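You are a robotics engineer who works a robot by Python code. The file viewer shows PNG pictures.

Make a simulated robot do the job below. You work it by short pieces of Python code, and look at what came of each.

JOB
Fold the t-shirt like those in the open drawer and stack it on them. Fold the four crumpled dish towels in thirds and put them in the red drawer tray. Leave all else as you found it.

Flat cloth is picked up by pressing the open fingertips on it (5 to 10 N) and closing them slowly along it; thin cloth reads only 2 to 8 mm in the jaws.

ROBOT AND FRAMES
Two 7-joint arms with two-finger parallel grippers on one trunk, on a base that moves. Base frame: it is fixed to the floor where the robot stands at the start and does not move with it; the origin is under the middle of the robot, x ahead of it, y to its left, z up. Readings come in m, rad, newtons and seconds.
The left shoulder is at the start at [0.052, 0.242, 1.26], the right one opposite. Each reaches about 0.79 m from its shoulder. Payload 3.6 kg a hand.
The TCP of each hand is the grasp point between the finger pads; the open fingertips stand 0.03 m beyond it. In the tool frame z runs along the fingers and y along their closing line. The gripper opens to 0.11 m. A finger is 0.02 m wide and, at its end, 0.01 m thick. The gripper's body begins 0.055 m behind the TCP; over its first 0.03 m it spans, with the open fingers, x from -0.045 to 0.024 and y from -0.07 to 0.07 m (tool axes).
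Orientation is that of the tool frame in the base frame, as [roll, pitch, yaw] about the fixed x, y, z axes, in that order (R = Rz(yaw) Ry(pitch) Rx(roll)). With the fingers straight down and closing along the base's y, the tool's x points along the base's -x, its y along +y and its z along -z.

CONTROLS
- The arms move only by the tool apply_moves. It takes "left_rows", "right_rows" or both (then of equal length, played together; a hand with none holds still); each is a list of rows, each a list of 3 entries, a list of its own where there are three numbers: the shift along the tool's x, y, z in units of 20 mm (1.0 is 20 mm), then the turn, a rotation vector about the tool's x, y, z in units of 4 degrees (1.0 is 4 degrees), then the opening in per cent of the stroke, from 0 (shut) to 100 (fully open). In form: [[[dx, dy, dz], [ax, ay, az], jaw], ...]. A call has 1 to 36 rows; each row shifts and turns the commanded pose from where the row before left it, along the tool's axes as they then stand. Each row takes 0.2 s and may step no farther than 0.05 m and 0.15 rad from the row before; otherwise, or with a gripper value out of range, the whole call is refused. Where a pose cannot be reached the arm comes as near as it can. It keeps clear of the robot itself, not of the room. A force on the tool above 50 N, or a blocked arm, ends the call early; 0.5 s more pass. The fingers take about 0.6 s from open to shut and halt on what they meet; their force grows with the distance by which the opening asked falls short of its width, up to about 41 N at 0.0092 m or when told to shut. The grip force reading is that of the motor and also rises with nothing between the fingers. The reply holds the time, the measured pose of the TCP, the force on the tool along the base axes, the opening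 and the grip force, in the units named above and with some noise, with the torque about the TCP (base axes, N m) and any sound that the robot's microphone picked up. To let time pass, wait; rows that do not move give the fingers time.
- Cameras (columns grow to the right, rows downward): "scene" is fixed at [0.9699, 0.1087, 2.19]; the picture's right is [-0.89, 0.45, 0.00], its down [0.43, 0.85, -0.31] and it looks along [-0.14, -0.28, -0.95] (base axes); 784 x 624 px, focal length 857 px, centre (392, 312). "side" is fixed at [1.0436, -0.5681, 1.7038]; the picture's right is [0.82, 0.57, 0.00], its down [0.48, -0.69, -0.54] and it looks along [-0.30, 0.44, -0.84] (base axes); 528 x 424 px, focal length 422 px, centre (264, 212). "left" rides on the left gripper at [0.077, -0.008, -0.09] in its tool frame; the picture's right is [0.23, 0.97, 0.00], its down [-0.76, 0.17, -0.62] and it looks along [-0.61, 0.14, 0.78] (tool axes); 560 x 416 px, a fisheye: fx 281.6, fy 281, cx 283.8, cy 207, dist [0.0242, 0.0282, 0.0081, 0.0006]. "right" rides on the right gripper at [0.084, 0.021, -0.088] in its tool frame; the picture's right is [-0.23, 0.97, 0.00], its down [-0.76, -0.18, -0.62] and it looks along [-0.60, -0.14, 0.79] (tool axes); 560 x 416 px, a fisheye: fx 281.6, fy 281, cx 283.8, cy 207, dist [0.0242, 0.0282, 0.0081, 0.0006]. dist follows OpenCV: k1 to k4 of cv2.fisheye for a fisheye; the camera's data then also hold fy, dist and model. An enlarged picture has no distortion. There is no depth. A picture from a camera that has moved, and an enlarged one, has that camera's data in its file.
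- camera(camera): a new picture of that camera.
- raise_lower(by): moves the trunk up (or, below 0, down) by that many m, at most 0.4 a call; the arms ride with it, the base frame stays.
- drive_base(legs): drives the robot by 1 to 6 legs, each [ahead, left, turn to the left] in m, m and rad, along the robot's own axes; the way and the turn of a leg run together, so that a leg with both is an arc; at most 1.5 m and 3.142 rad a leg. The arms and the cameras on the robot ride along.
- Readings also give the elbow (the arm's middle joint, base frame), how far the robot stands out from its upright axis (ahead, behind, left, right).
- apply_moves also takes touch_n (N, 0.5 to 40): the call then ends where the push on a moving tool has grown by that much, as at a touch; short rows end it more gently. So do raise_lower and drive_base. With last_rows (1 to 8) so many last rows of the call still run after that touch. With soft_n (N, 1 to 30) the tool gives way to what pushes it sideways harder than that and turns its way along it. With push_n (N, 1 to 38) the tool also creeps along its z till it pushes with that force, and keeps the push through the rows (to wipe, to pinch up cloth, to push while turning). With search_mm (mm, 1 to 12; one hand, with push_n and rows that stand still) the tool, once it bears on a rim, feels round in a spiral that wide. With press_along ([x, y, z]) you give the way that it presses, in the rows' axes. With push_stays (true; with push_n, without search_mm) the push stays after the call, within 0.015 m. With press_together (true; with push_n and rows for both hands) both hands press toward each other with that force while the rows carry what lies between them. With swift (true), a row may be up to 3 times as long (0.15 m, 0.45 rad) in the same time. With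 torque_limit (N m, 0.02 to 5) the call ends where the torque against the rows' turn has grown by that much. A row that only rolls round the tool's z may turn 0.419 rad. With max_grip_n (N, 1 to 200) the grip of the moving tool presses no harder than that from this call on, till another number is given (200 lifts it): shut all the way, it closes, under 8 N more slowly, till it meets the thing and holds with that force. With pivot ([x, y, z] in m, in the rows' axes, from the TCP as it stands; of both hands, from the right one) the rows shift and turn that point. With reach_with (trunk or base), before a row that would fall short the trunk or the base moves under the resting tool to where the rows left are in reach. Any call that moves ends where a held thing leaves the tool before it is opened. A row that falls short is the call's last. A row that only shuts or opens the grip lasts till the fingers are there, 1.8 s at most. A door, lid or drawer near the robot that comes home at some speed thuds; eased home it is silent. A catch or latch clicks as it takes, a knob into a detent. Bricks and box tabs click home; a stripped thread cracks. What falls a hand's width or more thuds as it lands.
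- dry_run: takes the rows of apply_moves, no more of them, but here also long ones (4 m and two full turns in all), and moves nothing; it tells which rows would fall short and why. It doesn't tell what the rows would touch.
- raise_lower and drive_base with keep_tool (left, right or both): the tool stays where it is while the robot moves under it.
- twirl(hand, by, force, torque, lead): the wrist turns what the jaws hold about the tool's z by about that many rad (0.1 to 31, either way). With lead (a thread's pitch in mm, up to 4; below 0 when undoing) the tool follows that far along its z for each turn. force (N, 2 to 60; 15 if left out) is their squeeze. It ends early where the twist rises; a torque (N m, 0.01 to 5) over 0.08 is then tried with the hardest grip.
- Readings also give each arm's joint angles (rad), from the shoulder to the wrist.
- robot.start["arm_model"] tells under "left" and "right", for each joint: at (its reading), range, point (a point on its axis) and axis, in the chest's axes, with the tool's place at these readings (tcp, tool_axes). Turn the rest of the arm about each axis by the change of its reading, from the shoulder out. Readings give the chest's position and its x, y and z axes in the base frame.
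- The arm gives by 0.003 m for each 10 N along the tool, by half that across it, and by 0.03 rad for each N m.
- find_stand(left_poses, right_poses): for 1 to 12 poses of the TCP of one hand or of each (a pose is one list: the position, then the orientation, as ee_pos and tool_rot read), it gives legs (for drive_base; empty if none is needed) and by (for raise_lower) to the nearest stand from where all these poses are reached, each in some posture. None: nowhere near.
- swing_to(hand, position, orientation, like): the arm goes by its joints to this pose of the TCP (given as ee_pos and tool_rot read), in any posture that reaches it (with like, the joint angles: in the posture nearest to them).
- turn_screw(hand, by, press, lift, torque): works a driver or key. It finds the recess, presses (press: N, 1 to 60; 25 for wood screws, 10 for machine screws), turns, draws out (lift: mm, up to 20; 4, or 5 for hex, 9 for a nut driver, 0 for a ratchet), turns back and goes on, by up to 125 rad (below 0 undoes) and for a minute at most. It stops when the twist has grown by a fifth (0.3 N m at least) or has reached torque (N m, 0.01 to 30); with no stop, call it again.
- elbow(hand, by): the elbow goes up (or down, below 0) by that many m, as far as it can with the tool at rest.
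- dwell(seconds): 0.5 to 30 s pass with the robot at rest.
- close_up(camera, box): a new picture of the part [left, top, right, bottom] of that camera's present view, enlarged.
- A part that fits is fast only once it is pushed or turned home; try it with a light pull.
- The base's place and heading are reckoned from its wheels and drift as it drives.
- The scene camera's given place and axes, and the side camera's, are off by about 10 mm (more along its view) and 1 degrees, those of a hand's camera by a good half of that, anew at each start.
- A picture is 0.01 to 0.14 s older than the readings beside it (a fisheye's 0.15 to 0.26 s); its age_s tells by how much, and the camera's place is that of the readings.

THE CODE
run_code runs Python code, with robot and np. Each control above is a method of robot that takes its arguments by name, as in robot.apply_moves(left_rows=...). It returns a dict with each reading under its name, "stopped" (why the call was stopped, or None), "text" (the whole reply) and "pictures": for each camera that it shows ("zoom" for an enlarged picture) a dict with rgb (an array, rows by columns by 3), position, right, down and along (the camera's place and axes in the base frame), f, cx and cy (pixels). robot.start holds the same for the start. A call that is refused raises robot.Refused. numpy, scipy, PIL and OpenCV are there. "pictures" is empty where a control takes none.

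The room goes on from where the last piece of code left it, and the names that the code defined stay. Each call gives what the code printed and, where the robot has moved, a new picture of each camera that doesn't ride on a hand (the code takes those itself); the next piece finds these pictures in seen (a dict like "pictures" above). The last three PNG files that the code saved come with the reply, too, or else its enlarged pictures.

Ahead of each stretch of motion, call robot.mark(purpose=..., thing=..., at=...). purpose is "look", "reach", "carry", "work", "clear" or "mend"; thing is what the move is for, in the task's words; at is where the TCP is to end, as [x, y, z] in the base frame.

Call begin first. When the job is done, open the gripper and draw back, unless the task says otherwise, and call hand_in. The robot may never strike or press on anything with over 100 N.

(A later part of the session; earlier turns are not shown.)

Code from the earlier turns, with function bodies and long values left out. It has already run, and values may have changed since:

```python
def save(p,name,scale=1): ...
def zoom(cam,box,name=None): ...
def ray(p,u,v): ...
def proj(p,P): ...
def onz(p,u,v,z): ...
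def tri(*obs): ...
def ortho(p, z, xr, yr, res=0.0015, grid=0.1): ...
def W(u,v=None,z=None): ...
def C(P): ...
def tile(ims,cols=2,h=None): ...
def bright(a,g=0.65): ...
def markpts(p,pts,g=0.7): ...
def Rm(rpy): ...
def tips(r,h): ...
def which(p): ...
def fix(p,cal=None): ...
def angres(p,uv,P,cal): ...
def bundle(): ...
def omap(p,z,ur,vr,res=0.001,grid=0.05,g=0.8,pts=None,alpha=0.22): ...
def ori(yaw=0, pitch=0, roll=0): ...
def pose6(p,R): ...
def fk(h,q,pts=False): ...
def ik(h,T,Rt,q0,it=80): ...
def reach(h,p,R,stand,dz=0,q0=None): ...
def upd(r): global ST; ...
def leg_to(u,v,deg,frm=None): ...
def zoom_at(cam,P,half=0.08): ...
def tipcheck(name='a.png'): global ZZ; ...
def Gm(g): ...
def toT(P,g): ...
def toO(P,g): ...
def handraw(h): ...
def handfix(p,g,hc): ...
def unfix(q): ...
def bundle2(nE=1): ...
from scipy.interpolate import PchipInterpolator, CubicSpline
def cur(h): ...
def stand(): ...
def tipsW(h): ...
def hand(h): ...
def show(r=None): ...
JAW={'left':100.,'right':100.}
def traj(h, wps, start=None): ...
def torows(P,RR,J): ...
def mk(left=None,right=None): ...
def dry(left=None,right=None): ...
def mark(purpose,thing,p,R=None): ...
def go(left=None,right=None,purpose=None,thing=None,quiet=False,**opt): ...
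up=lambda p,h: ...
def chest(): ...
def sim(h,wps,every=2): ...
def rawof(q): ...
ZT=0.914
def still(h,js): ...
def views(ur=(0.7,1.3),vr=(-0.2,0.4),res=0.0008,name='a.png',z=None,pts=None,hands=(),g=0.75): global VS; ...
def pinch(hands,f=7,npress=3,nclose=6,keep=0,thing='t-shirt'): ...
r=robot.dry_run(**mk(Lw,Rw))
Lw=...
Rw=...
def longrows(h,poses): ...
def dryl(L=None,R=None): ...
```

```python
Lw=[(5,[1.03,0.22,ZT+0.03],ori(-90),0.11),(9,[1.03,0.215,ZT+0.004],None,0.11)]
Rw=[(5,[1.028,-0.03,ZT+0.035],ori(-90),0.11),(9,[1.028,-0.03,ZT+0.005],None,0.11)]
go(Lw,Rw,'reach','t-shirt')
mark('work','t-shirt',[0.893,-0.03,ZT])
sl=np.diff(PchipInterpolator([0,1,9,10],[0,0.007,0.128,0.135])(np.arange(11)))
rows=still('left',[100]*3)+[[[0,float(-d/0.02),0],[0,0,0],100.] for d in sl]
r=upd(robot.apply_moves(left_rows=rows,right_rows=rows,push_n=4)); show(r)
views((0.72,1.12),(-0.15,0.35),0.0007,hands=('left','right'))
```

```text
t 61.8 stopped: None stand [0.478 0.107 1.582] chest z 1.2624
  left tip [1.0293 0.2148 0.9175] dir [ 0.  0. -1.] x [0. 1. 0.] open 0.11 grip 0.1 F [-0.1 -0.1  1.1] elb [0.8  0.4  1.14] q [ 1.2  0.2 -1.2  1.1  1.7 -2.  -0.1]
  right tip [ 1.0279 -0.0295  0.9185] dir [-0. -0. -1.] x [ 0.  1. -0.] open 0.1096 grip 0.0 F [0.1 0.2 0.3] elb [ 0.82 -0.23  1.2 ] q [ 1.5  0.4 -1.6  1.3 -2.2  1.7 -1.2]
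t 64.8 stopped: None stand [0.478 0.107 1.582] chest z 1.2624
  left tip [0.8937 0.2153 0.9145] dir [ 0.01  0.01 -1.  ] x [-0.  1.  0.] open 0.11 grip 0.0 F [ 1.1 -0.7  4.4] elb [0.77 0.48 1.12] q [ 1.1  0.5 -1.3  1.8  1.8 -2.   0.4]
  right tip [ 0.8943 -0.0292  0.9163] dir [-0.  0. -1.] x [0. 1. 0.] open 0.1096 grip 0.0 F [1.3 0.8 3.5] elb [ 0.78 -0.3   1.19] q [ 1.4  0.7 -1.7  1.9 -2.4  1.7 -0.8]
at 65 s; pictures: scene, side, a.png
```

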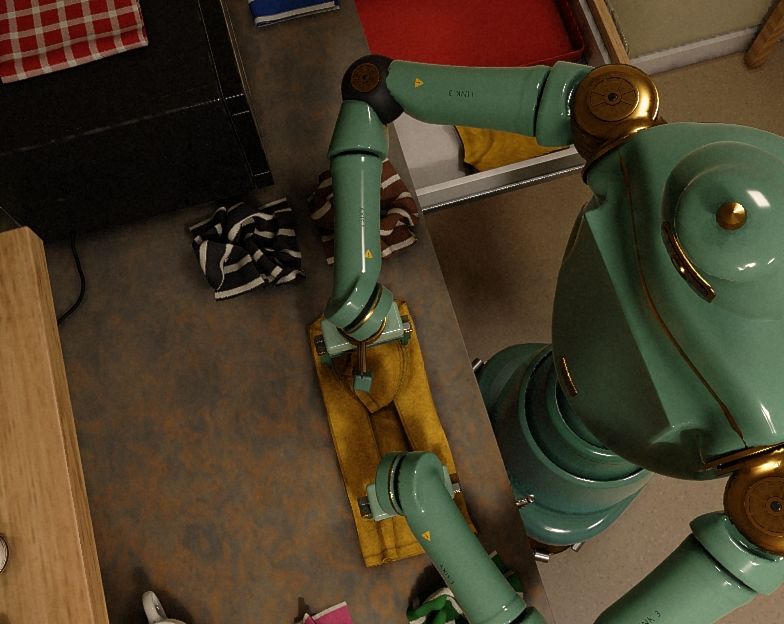

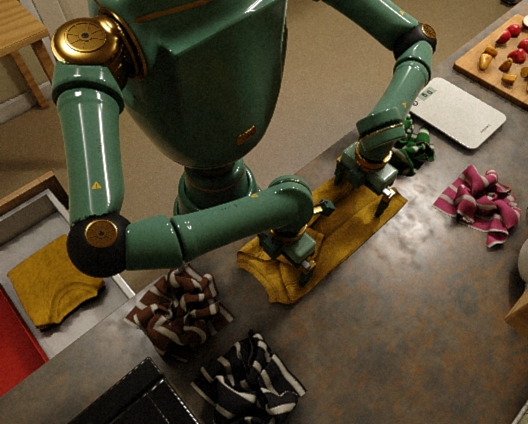

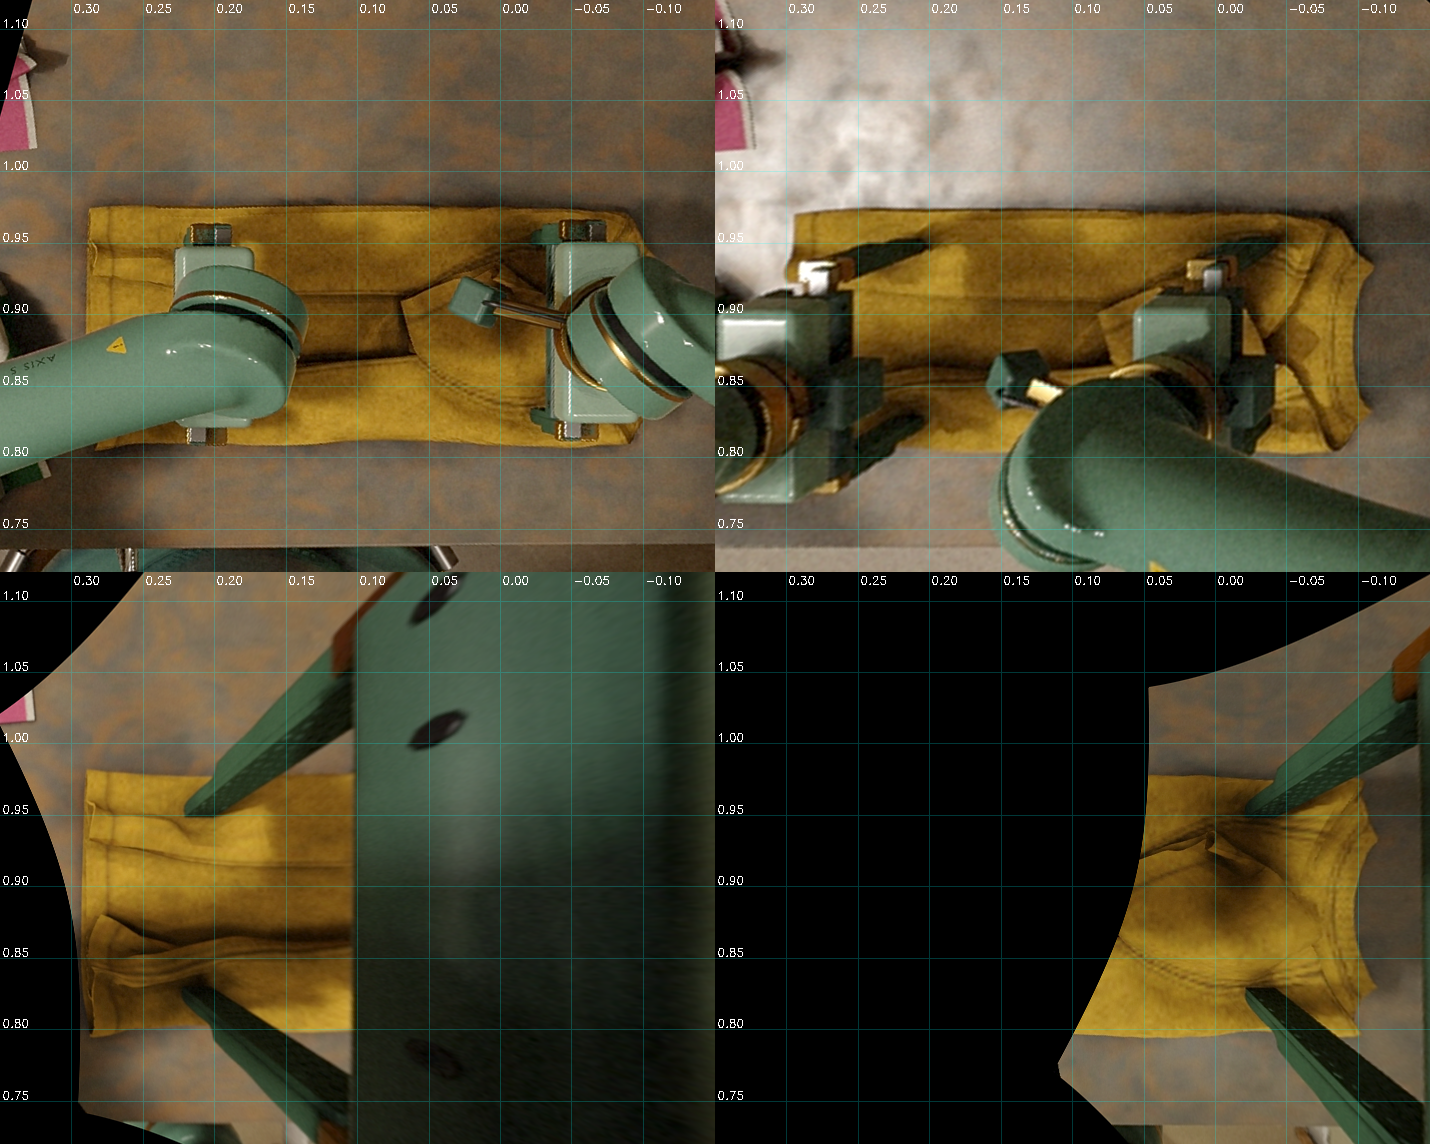

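```python
def pinch(hands,f=7,npress=3,nclose=6,keep=0,thing='t-shirt',quiet=False):
    mark('work',thing,cur(hands[-1])[0],cur(hands[-1])[1]); kw={}
    for h in hands:
        k=keep[h] if isinstance(keep,dict) else keep
        o=JAW[h]/100*0.11; dy=k*(o-0.003)/2/nclose/0.02
        rows=still(h,[JAW[h]]*npress)
        js=np.r_[JAW[h],np.linspace(JAW[h],0,nclose+1)[1:]]
        rows+=[[[0,float(dy if i<nclose else 0)+(0.002 if (k==0 and i<nclose) else 0)*(-1)**i,0],[0,0,0],float(j)] for i,j in enumerate(js)]+still(h,[0])
        kw[h+'_rows']=rows
    r=upd(robot.apply_moves(**kw,push_n=f))
    for h in hands: JAW[h]=0.
    if not quiet: show(r)
    return r
Lw=[(3,[0.90,0.22,ZT+0.04],ori(-95),0.10),(10,[0.95,0.258,ZT+0.045],ori(-145),0.06),(16,[0.953,0.259,ZT+0.025],ori(-180,-4),0.036)]
Rw=[(3,[0.89,-0.02,ZT+0.045],ori(-85),0.10),(10,[0.835,0.12,ZT+0.06],ori(-35,8),0.06),(16,[0.830,0.259,ZT+0.025],ori(0,14),0.036)]
r=robot.dry_run(**mk(Lw,Rw));print(r['text'])
if 'every row' in r['text']:
    go(Lw,Rw,'reach','t-shirt')
    views((0.74,1.04),(0.1,0.4),0.0005,hands=('left','right'),pts=[C(t) for t in tipsW('left')+tipsW('right')])
```

```text
every row is in reach
t 69.2 stopped: None stand [0.478 0.107 1.582] chest z 1.2622
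  left tip [0.9541 0.2587 0.9375] dir [-0.08  0.   -1.  ] x [ 1.   -0.01 -0.08] open 0.036 grip 0.0 F [-0.2 -0.3  1. ] elb [0.77 0.46 1.11] q [ 1.1  0.4 -1.1  1.6  1.9 -2.3 -1.4]
  right tip [0.8289 0.2585 0.9375] dir [ 0.25  0.   -0.97] x [-0.97  0.   -0.25] open 0.0356 grip 0.0 F [-0.2  0.1  0.1] elb [ 0.82 -0.02  1.24] q [ 1.6 -0.3 -1.9  1.5 -2.3  1.6 -1.7]
at 69 s; pictures: scene, side, a.png
```

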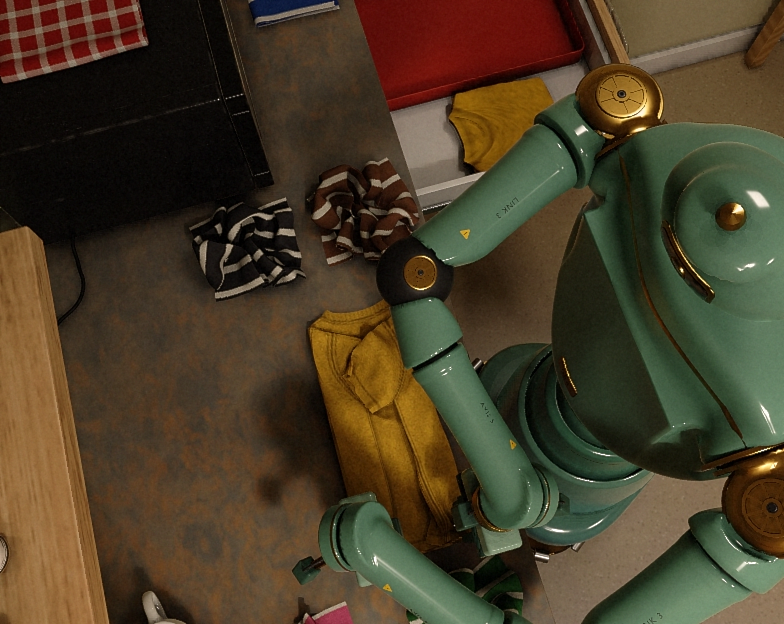

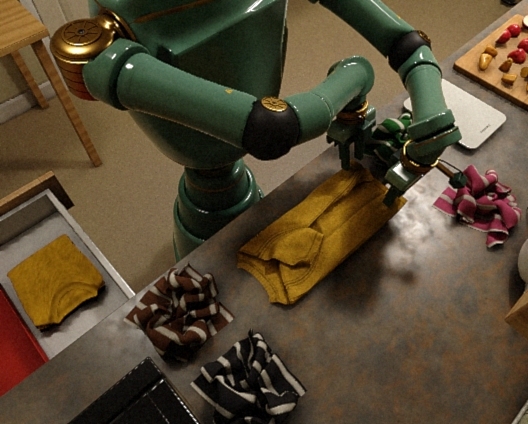

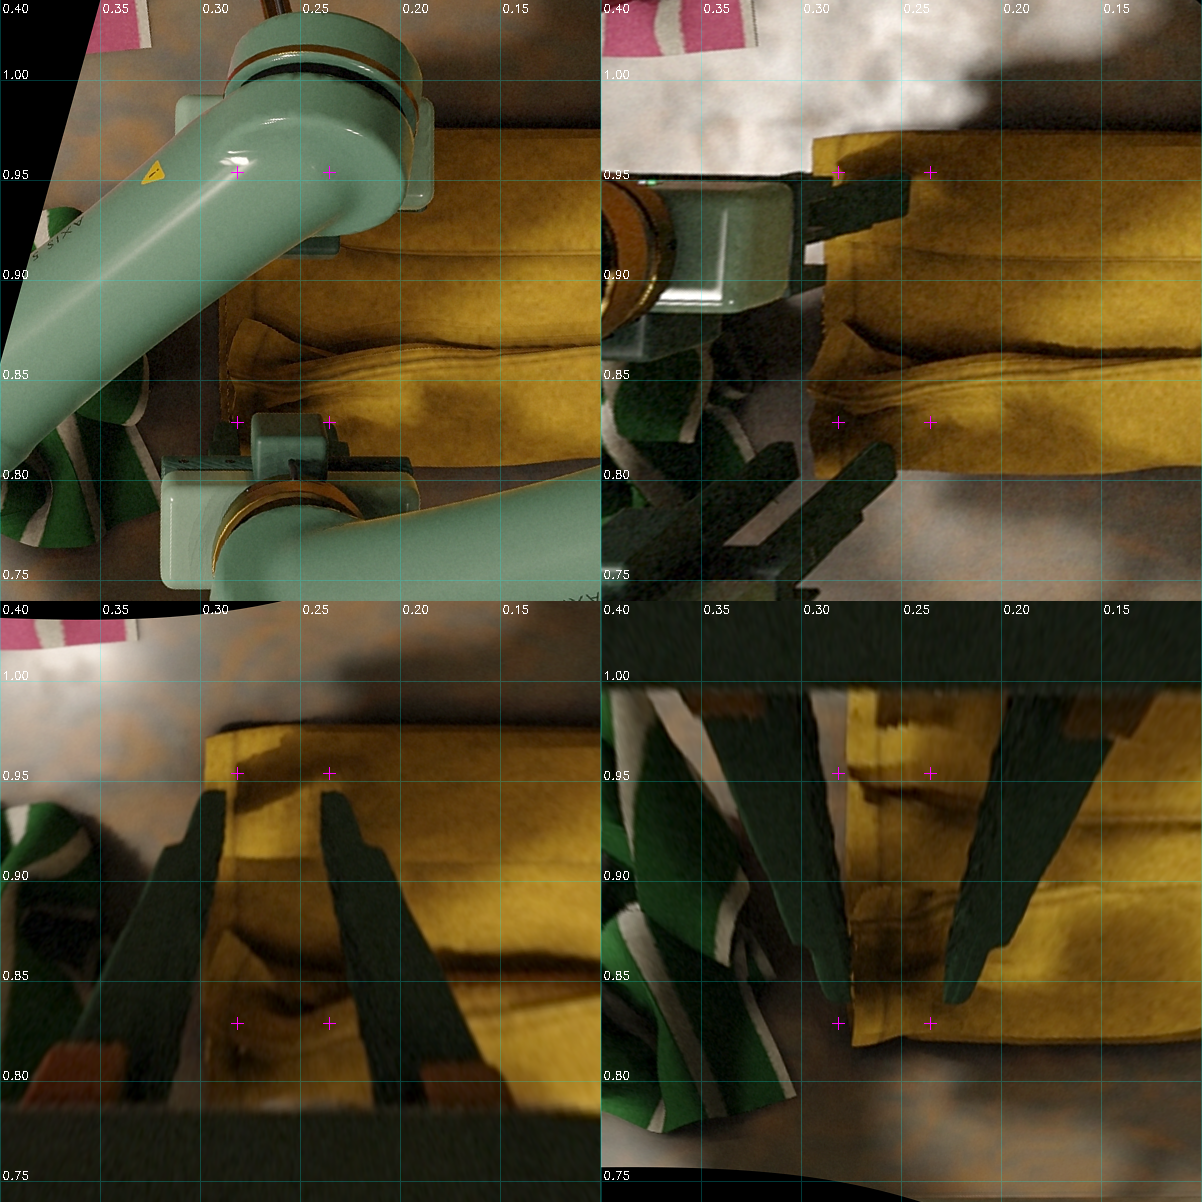

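```python
go([(3,[0.952,0.257,ZT+0.005],None,None)],[(3,[0.830,0.249,ZT+0.006],None,None)],'reach','t-shirt',quiet=True)
r=pinch(['left','right'],keep={'left':1,'right':-1},npress=4,f=8)
hl,hr=hand('left'),hand('right')
save(tile([bright(hl,0.5),bright(hr,0.5)]),'b.png',1.3)
```

```text
t 77.7 stopped: None stand [0.478 0.107 1.582] chest z 1.2622
  left tip [0.9516 0.2413 0.9158] dir [-0.07  0.   -1.  ] x [ 1.   -0.   -0.07] open 0.008 grip 11.0 F [0.5 1.2 8.3] elb [0.77 0.45 1.1 ] q [ 1.   0.4 -1.1  1.5  1.9 -2.3 -1.4]
  right tip [0.831  0.2334 0.9146] dir [ 0.25  0.   -0.97] x [-0.97  0.   -0.25] open 0.0032 grip 40.7 F [0.6 2.  8.6] elb [ 0.82 -0.04  1.23] q [ 1.6 -0.2 -1.9  1.6 -2.4  1.6 -1.6]
at 78 s; pictures: scene, side, b.png
```

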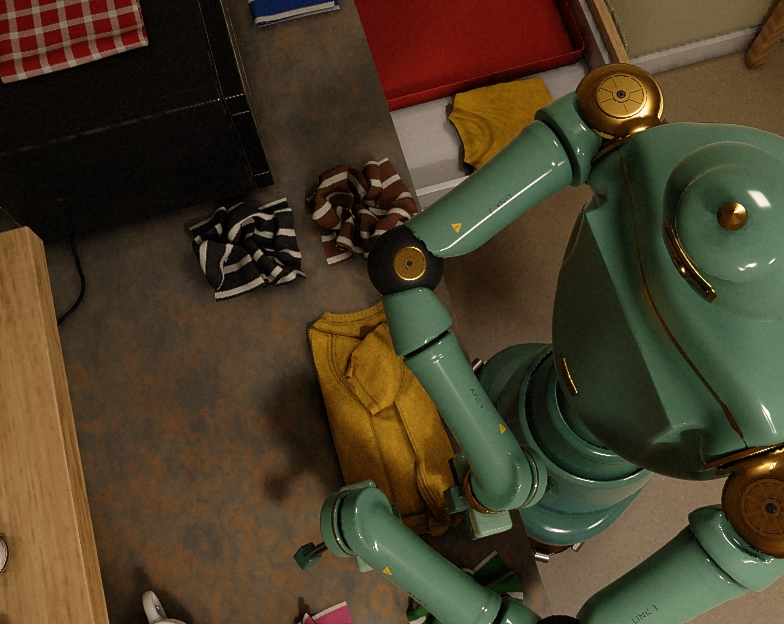

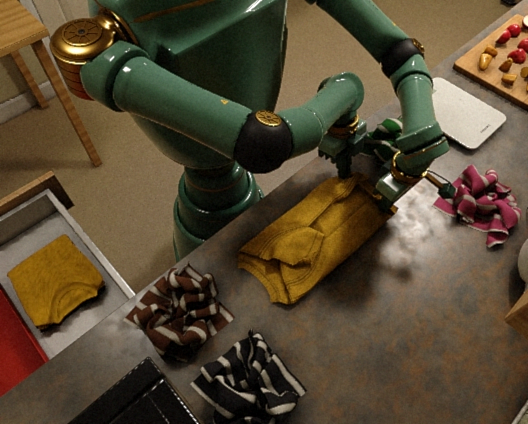

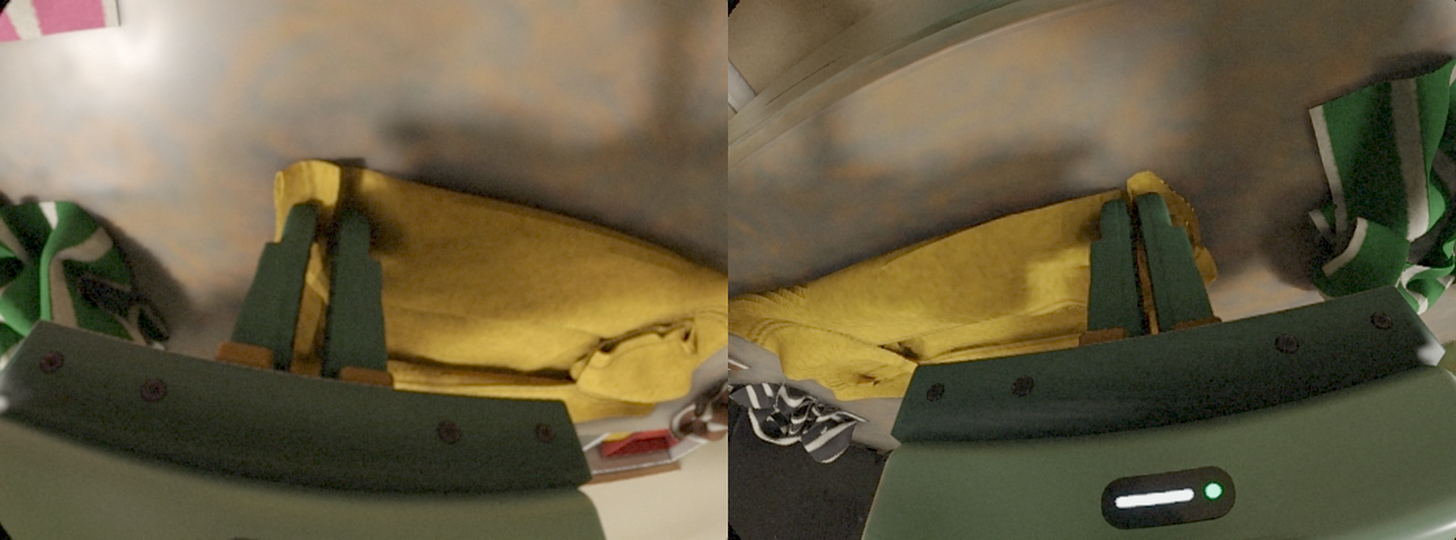

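```python
def arc(v0,v1,hmax,hend,n,ks=(0.2,0.4,0.6,0.8,1.0)):
    out=[]
    for k in ks:
        a=np.pi*k; out.append((int(round(n*k)),(v0+v1)/2+(v0-v1)/2*np.cos(a),hmax*np.sin(a)+hend*k))
    return out
Lw=[(t,[0.952,v,ZT+h],ori(-180,-4+8*t/20,-10*t/20),0) for t,v,h in arc(0.241,-0.047,0.115,0.02,20)]
Rw=[(t,[0.831,v,ZT+h],ori(0,14,20*t/20),0) for t,v,h in arc(0.233,-0.050,0.115,0.02,20)]
r=robot.dry_run(**mk(Lw,Rw));print(r['text'])
if 'every row' in r['text']:
    go(Lw,Rw,'work','t-shirt')
    views((0.74,1.04),(-0.17,0.18),0.0005,hands=('left','right'),z=ZT+0.005)
    save(tile([bright(p,0.5) for p in VS[2:]]),'b.png',1.3)
```

```text
every row is in reach
t 82.9 stopped: None stand [0.478 0.107 1.582] chest z 1.2615
  left tip [ 0.9517 -0.0479  0.933 ] dir [ 0.06 -0.18 -0.98] x [1.   0.01 0.06] open 0.0072 grip 8.2 F [-0.4 -0.6  2.3] elb [0.78 0.23 1.13] q [ 1.2 -0.3 -1.2  1.   1.5 -1.8 -1.5]
  right tip [ 0.8323 -0.0502  0.9321] dir [ 0.23  0.34 -0.91] x [-0.97  0.04 -0.24] open 0.0032 grip 40.8 F [0.1 0.  0.7] elb [ 0.7  -0.39  1.23] q [ 1.5  1.1 -2.   2.4 -2.5  1.1 -1.9]
at 83 s; pictures: scene, side, a.png, b.png
```

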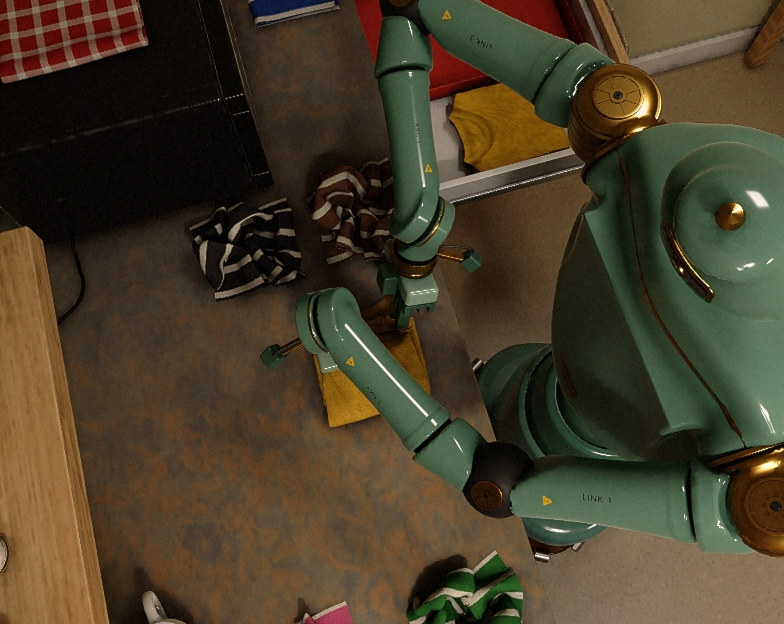

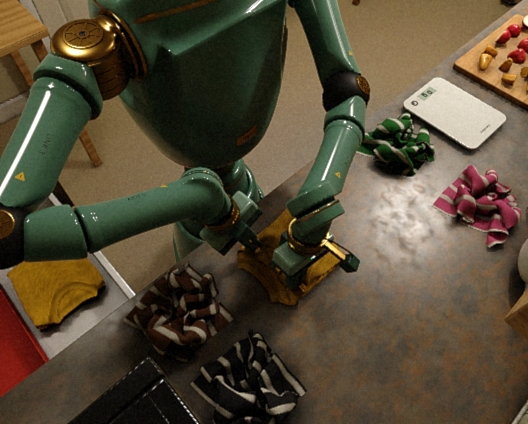

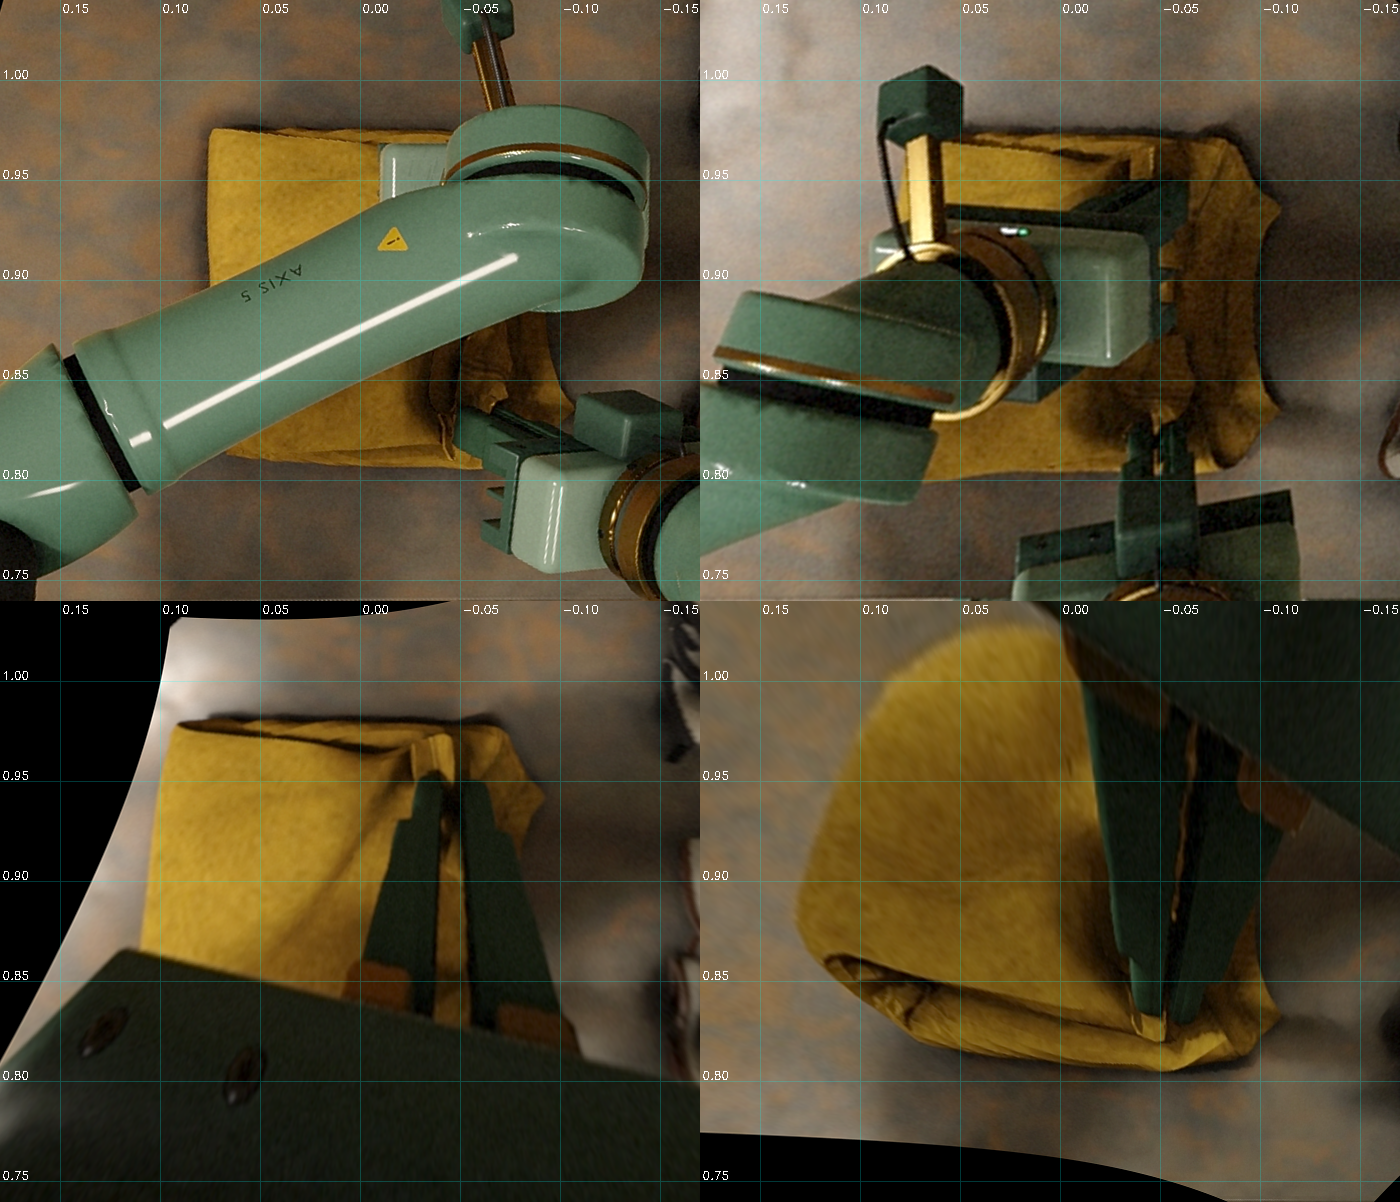

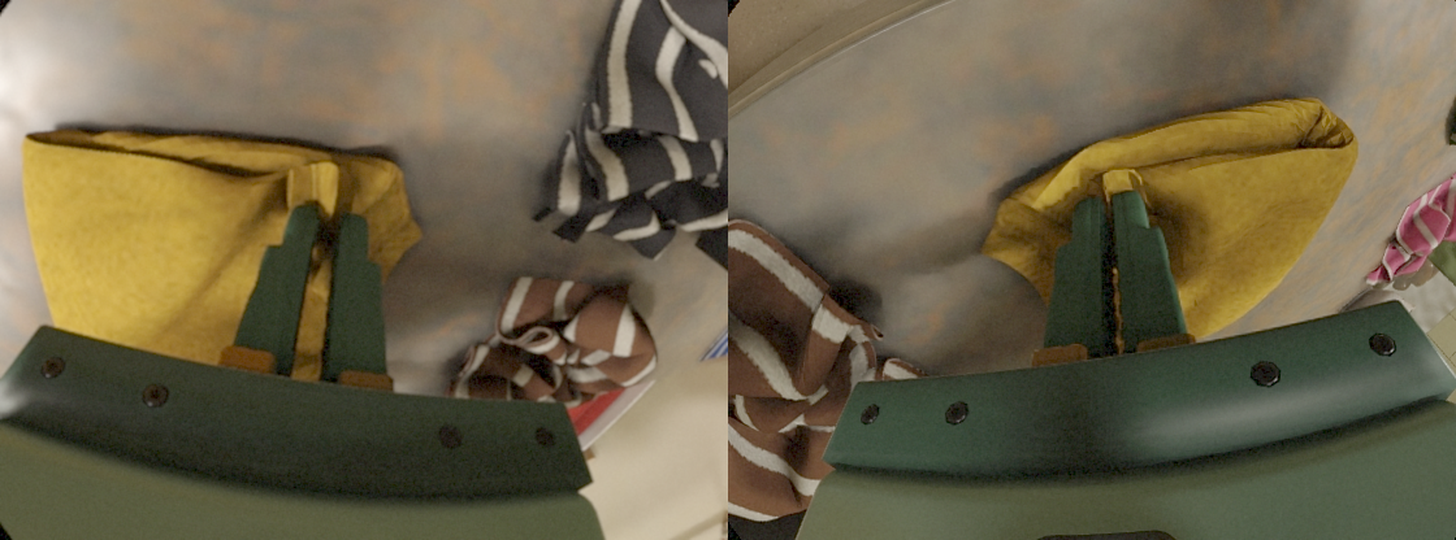

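```python
Lw=[(2,[0.952,-0.053,ZT+0.021],None,0.024),(7,[0.952,-0.095,ZT+0.019],ori(-180,6,-16),0.03),(10,[0.952,-0.075,ZT+0.06],ori(-180,4,-12),0.045),(16,[0.95,0.038,ZT+0.04],ori(-180,-2,0),0.05)]
Rw=[(2,[0.831,-0.056,ZT+0.02],None,0.024),(7,[0.831,-0.098,ZT+0.019],ori(0,14,15),0.03),(10,[0.831,-0.078,ZT+0.06],ori(0,14,10),0.045),(16,[0.833,0.036,ZT+0.04],ori(0,16,0),0.05)]
r=robot.dry_run(**mk(Lw,Rw));print(r['text'])
if 'every row' in r['text']:
    go(Lw,Rw,'reach','t-shirt')
    views((0.74,1.04),(-0.17,0.18),0.0005,hands=('left','right'),z=ZT+0.012,pts=[C(t) for t in tipsW('left')+tipsW('right')],g=0.6)
    save(tile([bright(p,0.5) for p in VS[2:]]),'b.png',1.3)
```

```text
every row is in reach
t 87.4 stopped: None stand [0.478 0.107 1.582] chest z 1.2615
  left tip [0.95   0.0386 0.9529] dir [-0.03 -0.   -1.  ] x [ 1.    0.   -0.03] open 0.0504 grip 0.1 F [-0.4 -0.5  1.1] elb [0.8  0.28 1.13] q [ 1.2 -0.2 -1.2  1.1  1.8 -2.2 -1.3]
  right tip [0.8327 0.0357 0.9537] dir [ 0.27 -0.   -0.96] x [-0.96  0.   -0.27] open 0.0504 grip 0.0 F [-0.2  0.2 -0.1] elb [ 0.82 -0.24  1.25] q [ 1.7  0.4 -1.9  2.3 -2.6  1.7 -1.7]
at 87 s; pictures: scene, side, a.png, b.png
```

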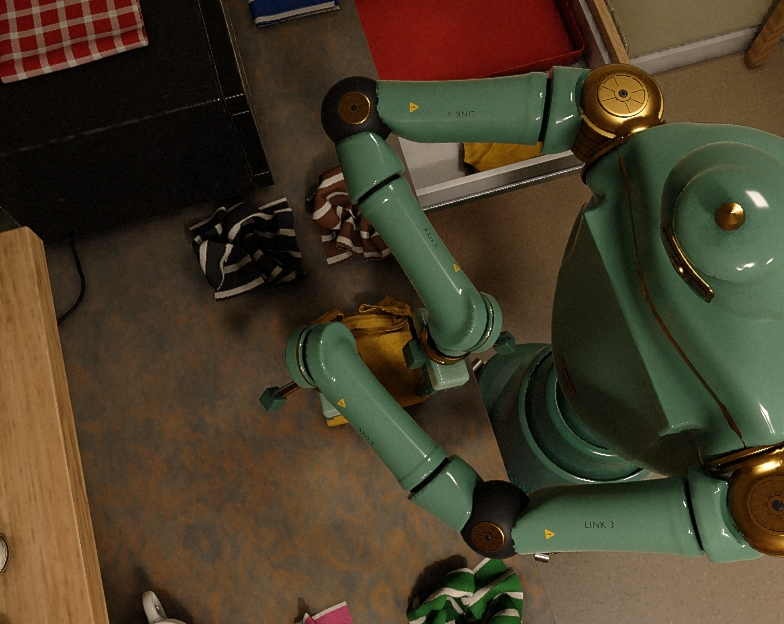

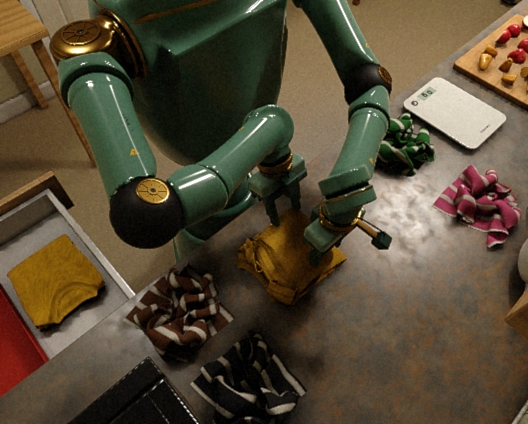

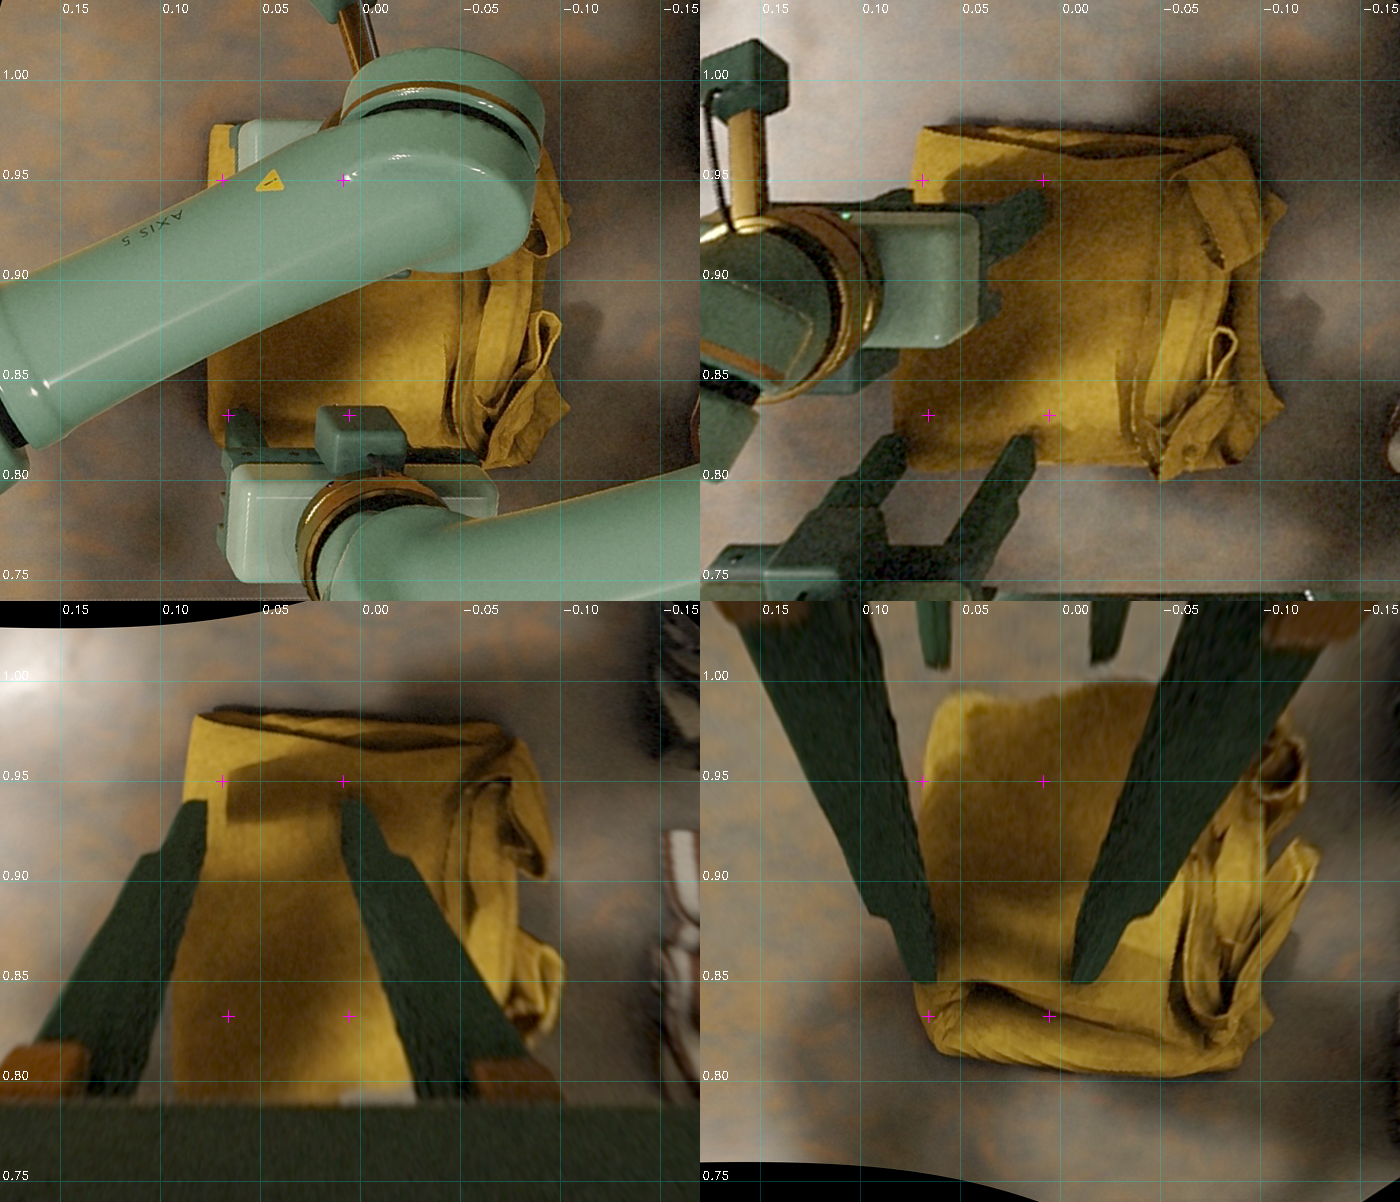

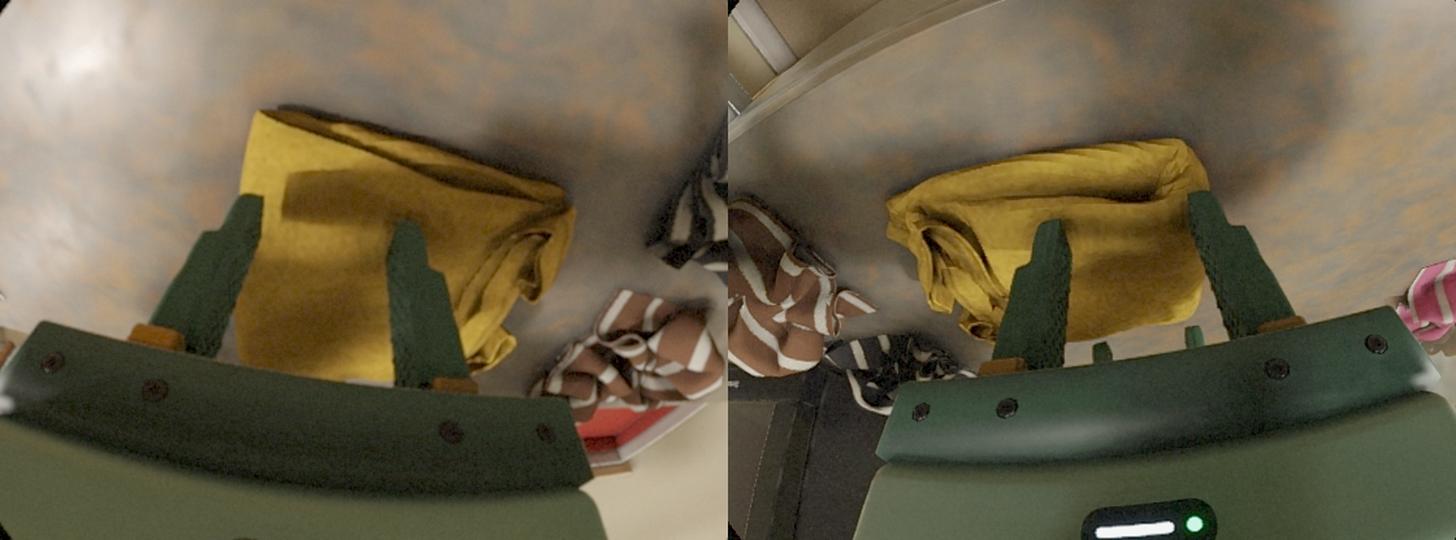

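```python
go([(4,[0.947,0.038,ZT+0.009],None,None)],[(4,[0.838,0.035,ZT+0.009],None,None)],'reach','t-shirt',quiet=True)
r=pinch(['left','right'],keep=0,npress=4,f=9,nclose=7)
hl,hr=hand('left'),hand('right')
save(tile([bright(hl,0.5),bright(hr,0.5)]),'b.png',1.3)
```

```text
t 91.7 stopped: None stand [0.478 0.107 1.582] chest z 1.2616
  left tip [0.9467 0.0369 0.9192] dir [-0.03 -0.   -1.  ] x [ 1.    0.   -0.03] open 0.0072 grip 32.7 F [-0.5 -1.4  9.2] elb [0.79 0.28 1.12] q [ 1.1 -0.2 -1.2  1.1  1.6 -2.1 -1.3]
  right tip [0.8394 0.0359 0.9211] dir [ 0.28  0.   -0.96] x [-0.96  0.   -0.28] open 0.0072 grip 33.0 F [0.4 0.3 9.2] elb [ 0.82 -0.24  1.23] q [ 1.6  0.4 -2.   2.2 -2.6  1.6 -1.7]
at 92 s; pictures: scene, side, b.png
```

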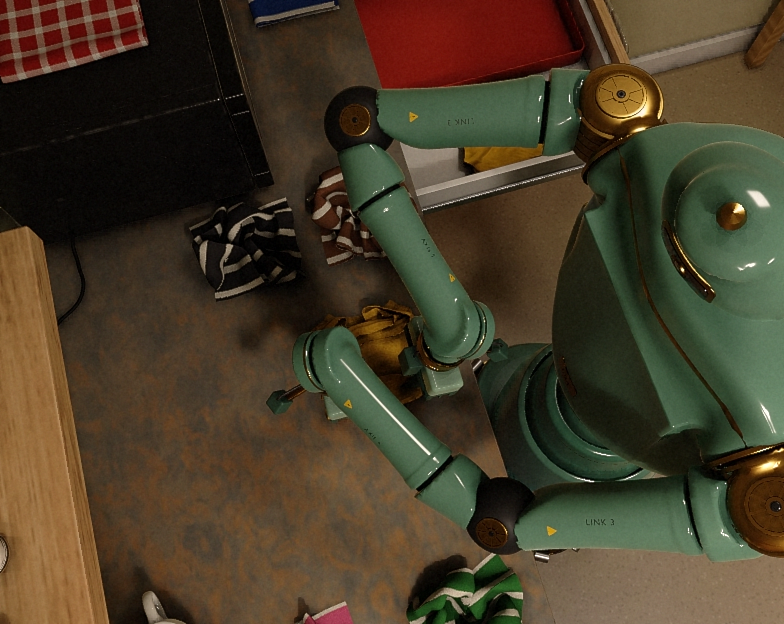

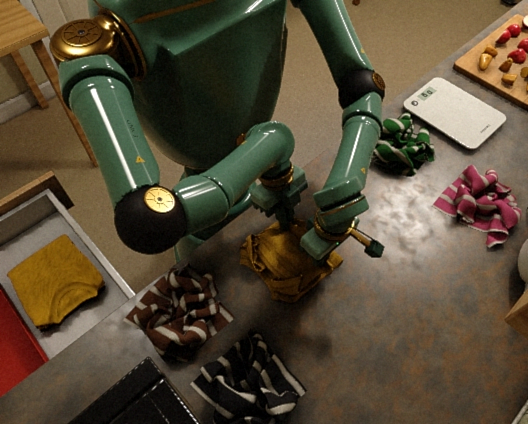

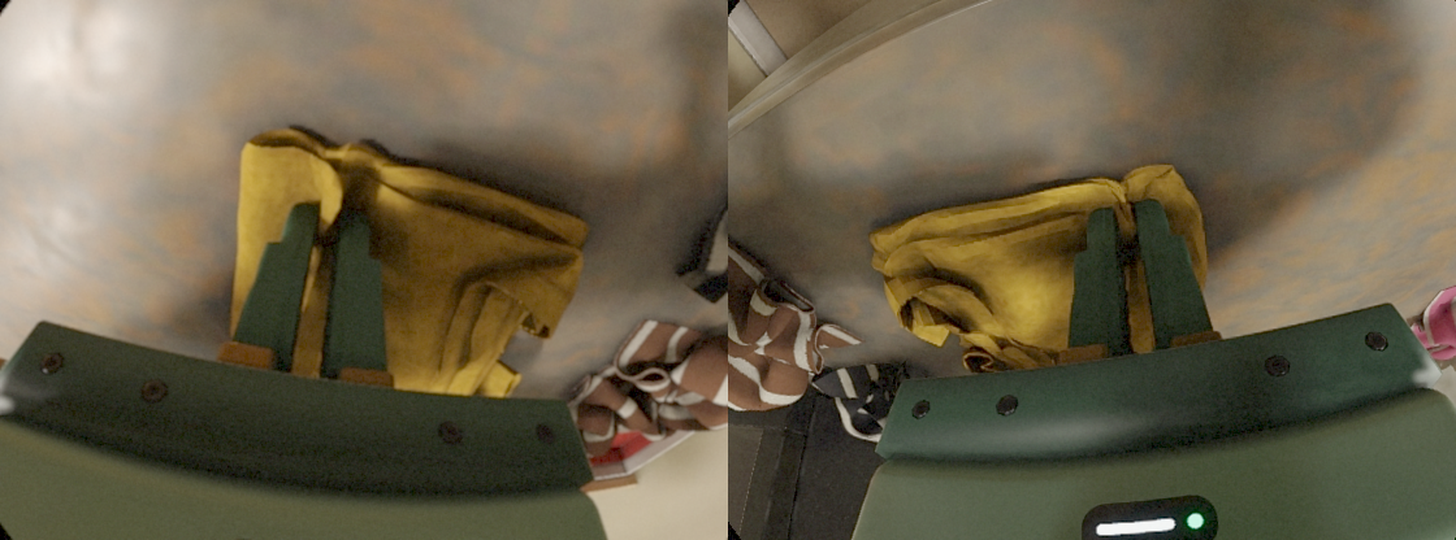

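```python
Lw=[(5,[0.947,0.025,ZT+0.09],None,0),(12,[0.945,0.06,ZT+0.275],ori(-180,6),0)]
Rw=[(5,[0.839,0.024,ZT+0.09],None,0),(12,[0.837,0.059,ZT+0.275],ori(0,24),0)]
r=robot.dry_run(**mk(Lw,Rw));print(r['text'])
if 'every row' in r['text']:
    go(Lw,Rw,'carry','t-shirt')
    hl,hr=hand('left'),hand('right')
    a=zoom_at('side',W(0.89,0.06,ZT+0.17),0.16);b=zoom_at('scene',W(0.89,0.06,ZT+0.17),0.16)
    save(tile([bright(hl,0.5),bright(hr,0.5),bright(a,0.5),bright(b,0.5)]),'b.png')
```

```text
every row is in reach
t 94.7 stopped: None stand [0.478 0.107 1.582] chest z 1.2605
  left tip [0.9466 0.0599 1.1855] dir [ 0.1  0.  -1. ] x [ 1.  -0.   0.1] open 0.0072 grip 31.3 F [-0.7 -0.4  0.8] elb [0.83 0.31 1.31] q [ 1.8 -0.  -1.2  1.3  2.4 -2.4 -0.9]
  right tip [0.8381 0.0591 1.185 ] dir [ 0.4  -0.   -0.91] x [-0.91 -0.   -0.4 ] open 0.0072 grip 32.0 F [ 0.4  0.2 -0.4] elb [ 0.79 -0.23  1.4 ] q [ 2.2  0.4 -1.5  2.2 -2.1  1.9 -1.9]
at 96 s; pictures: scene, side, b.png
```

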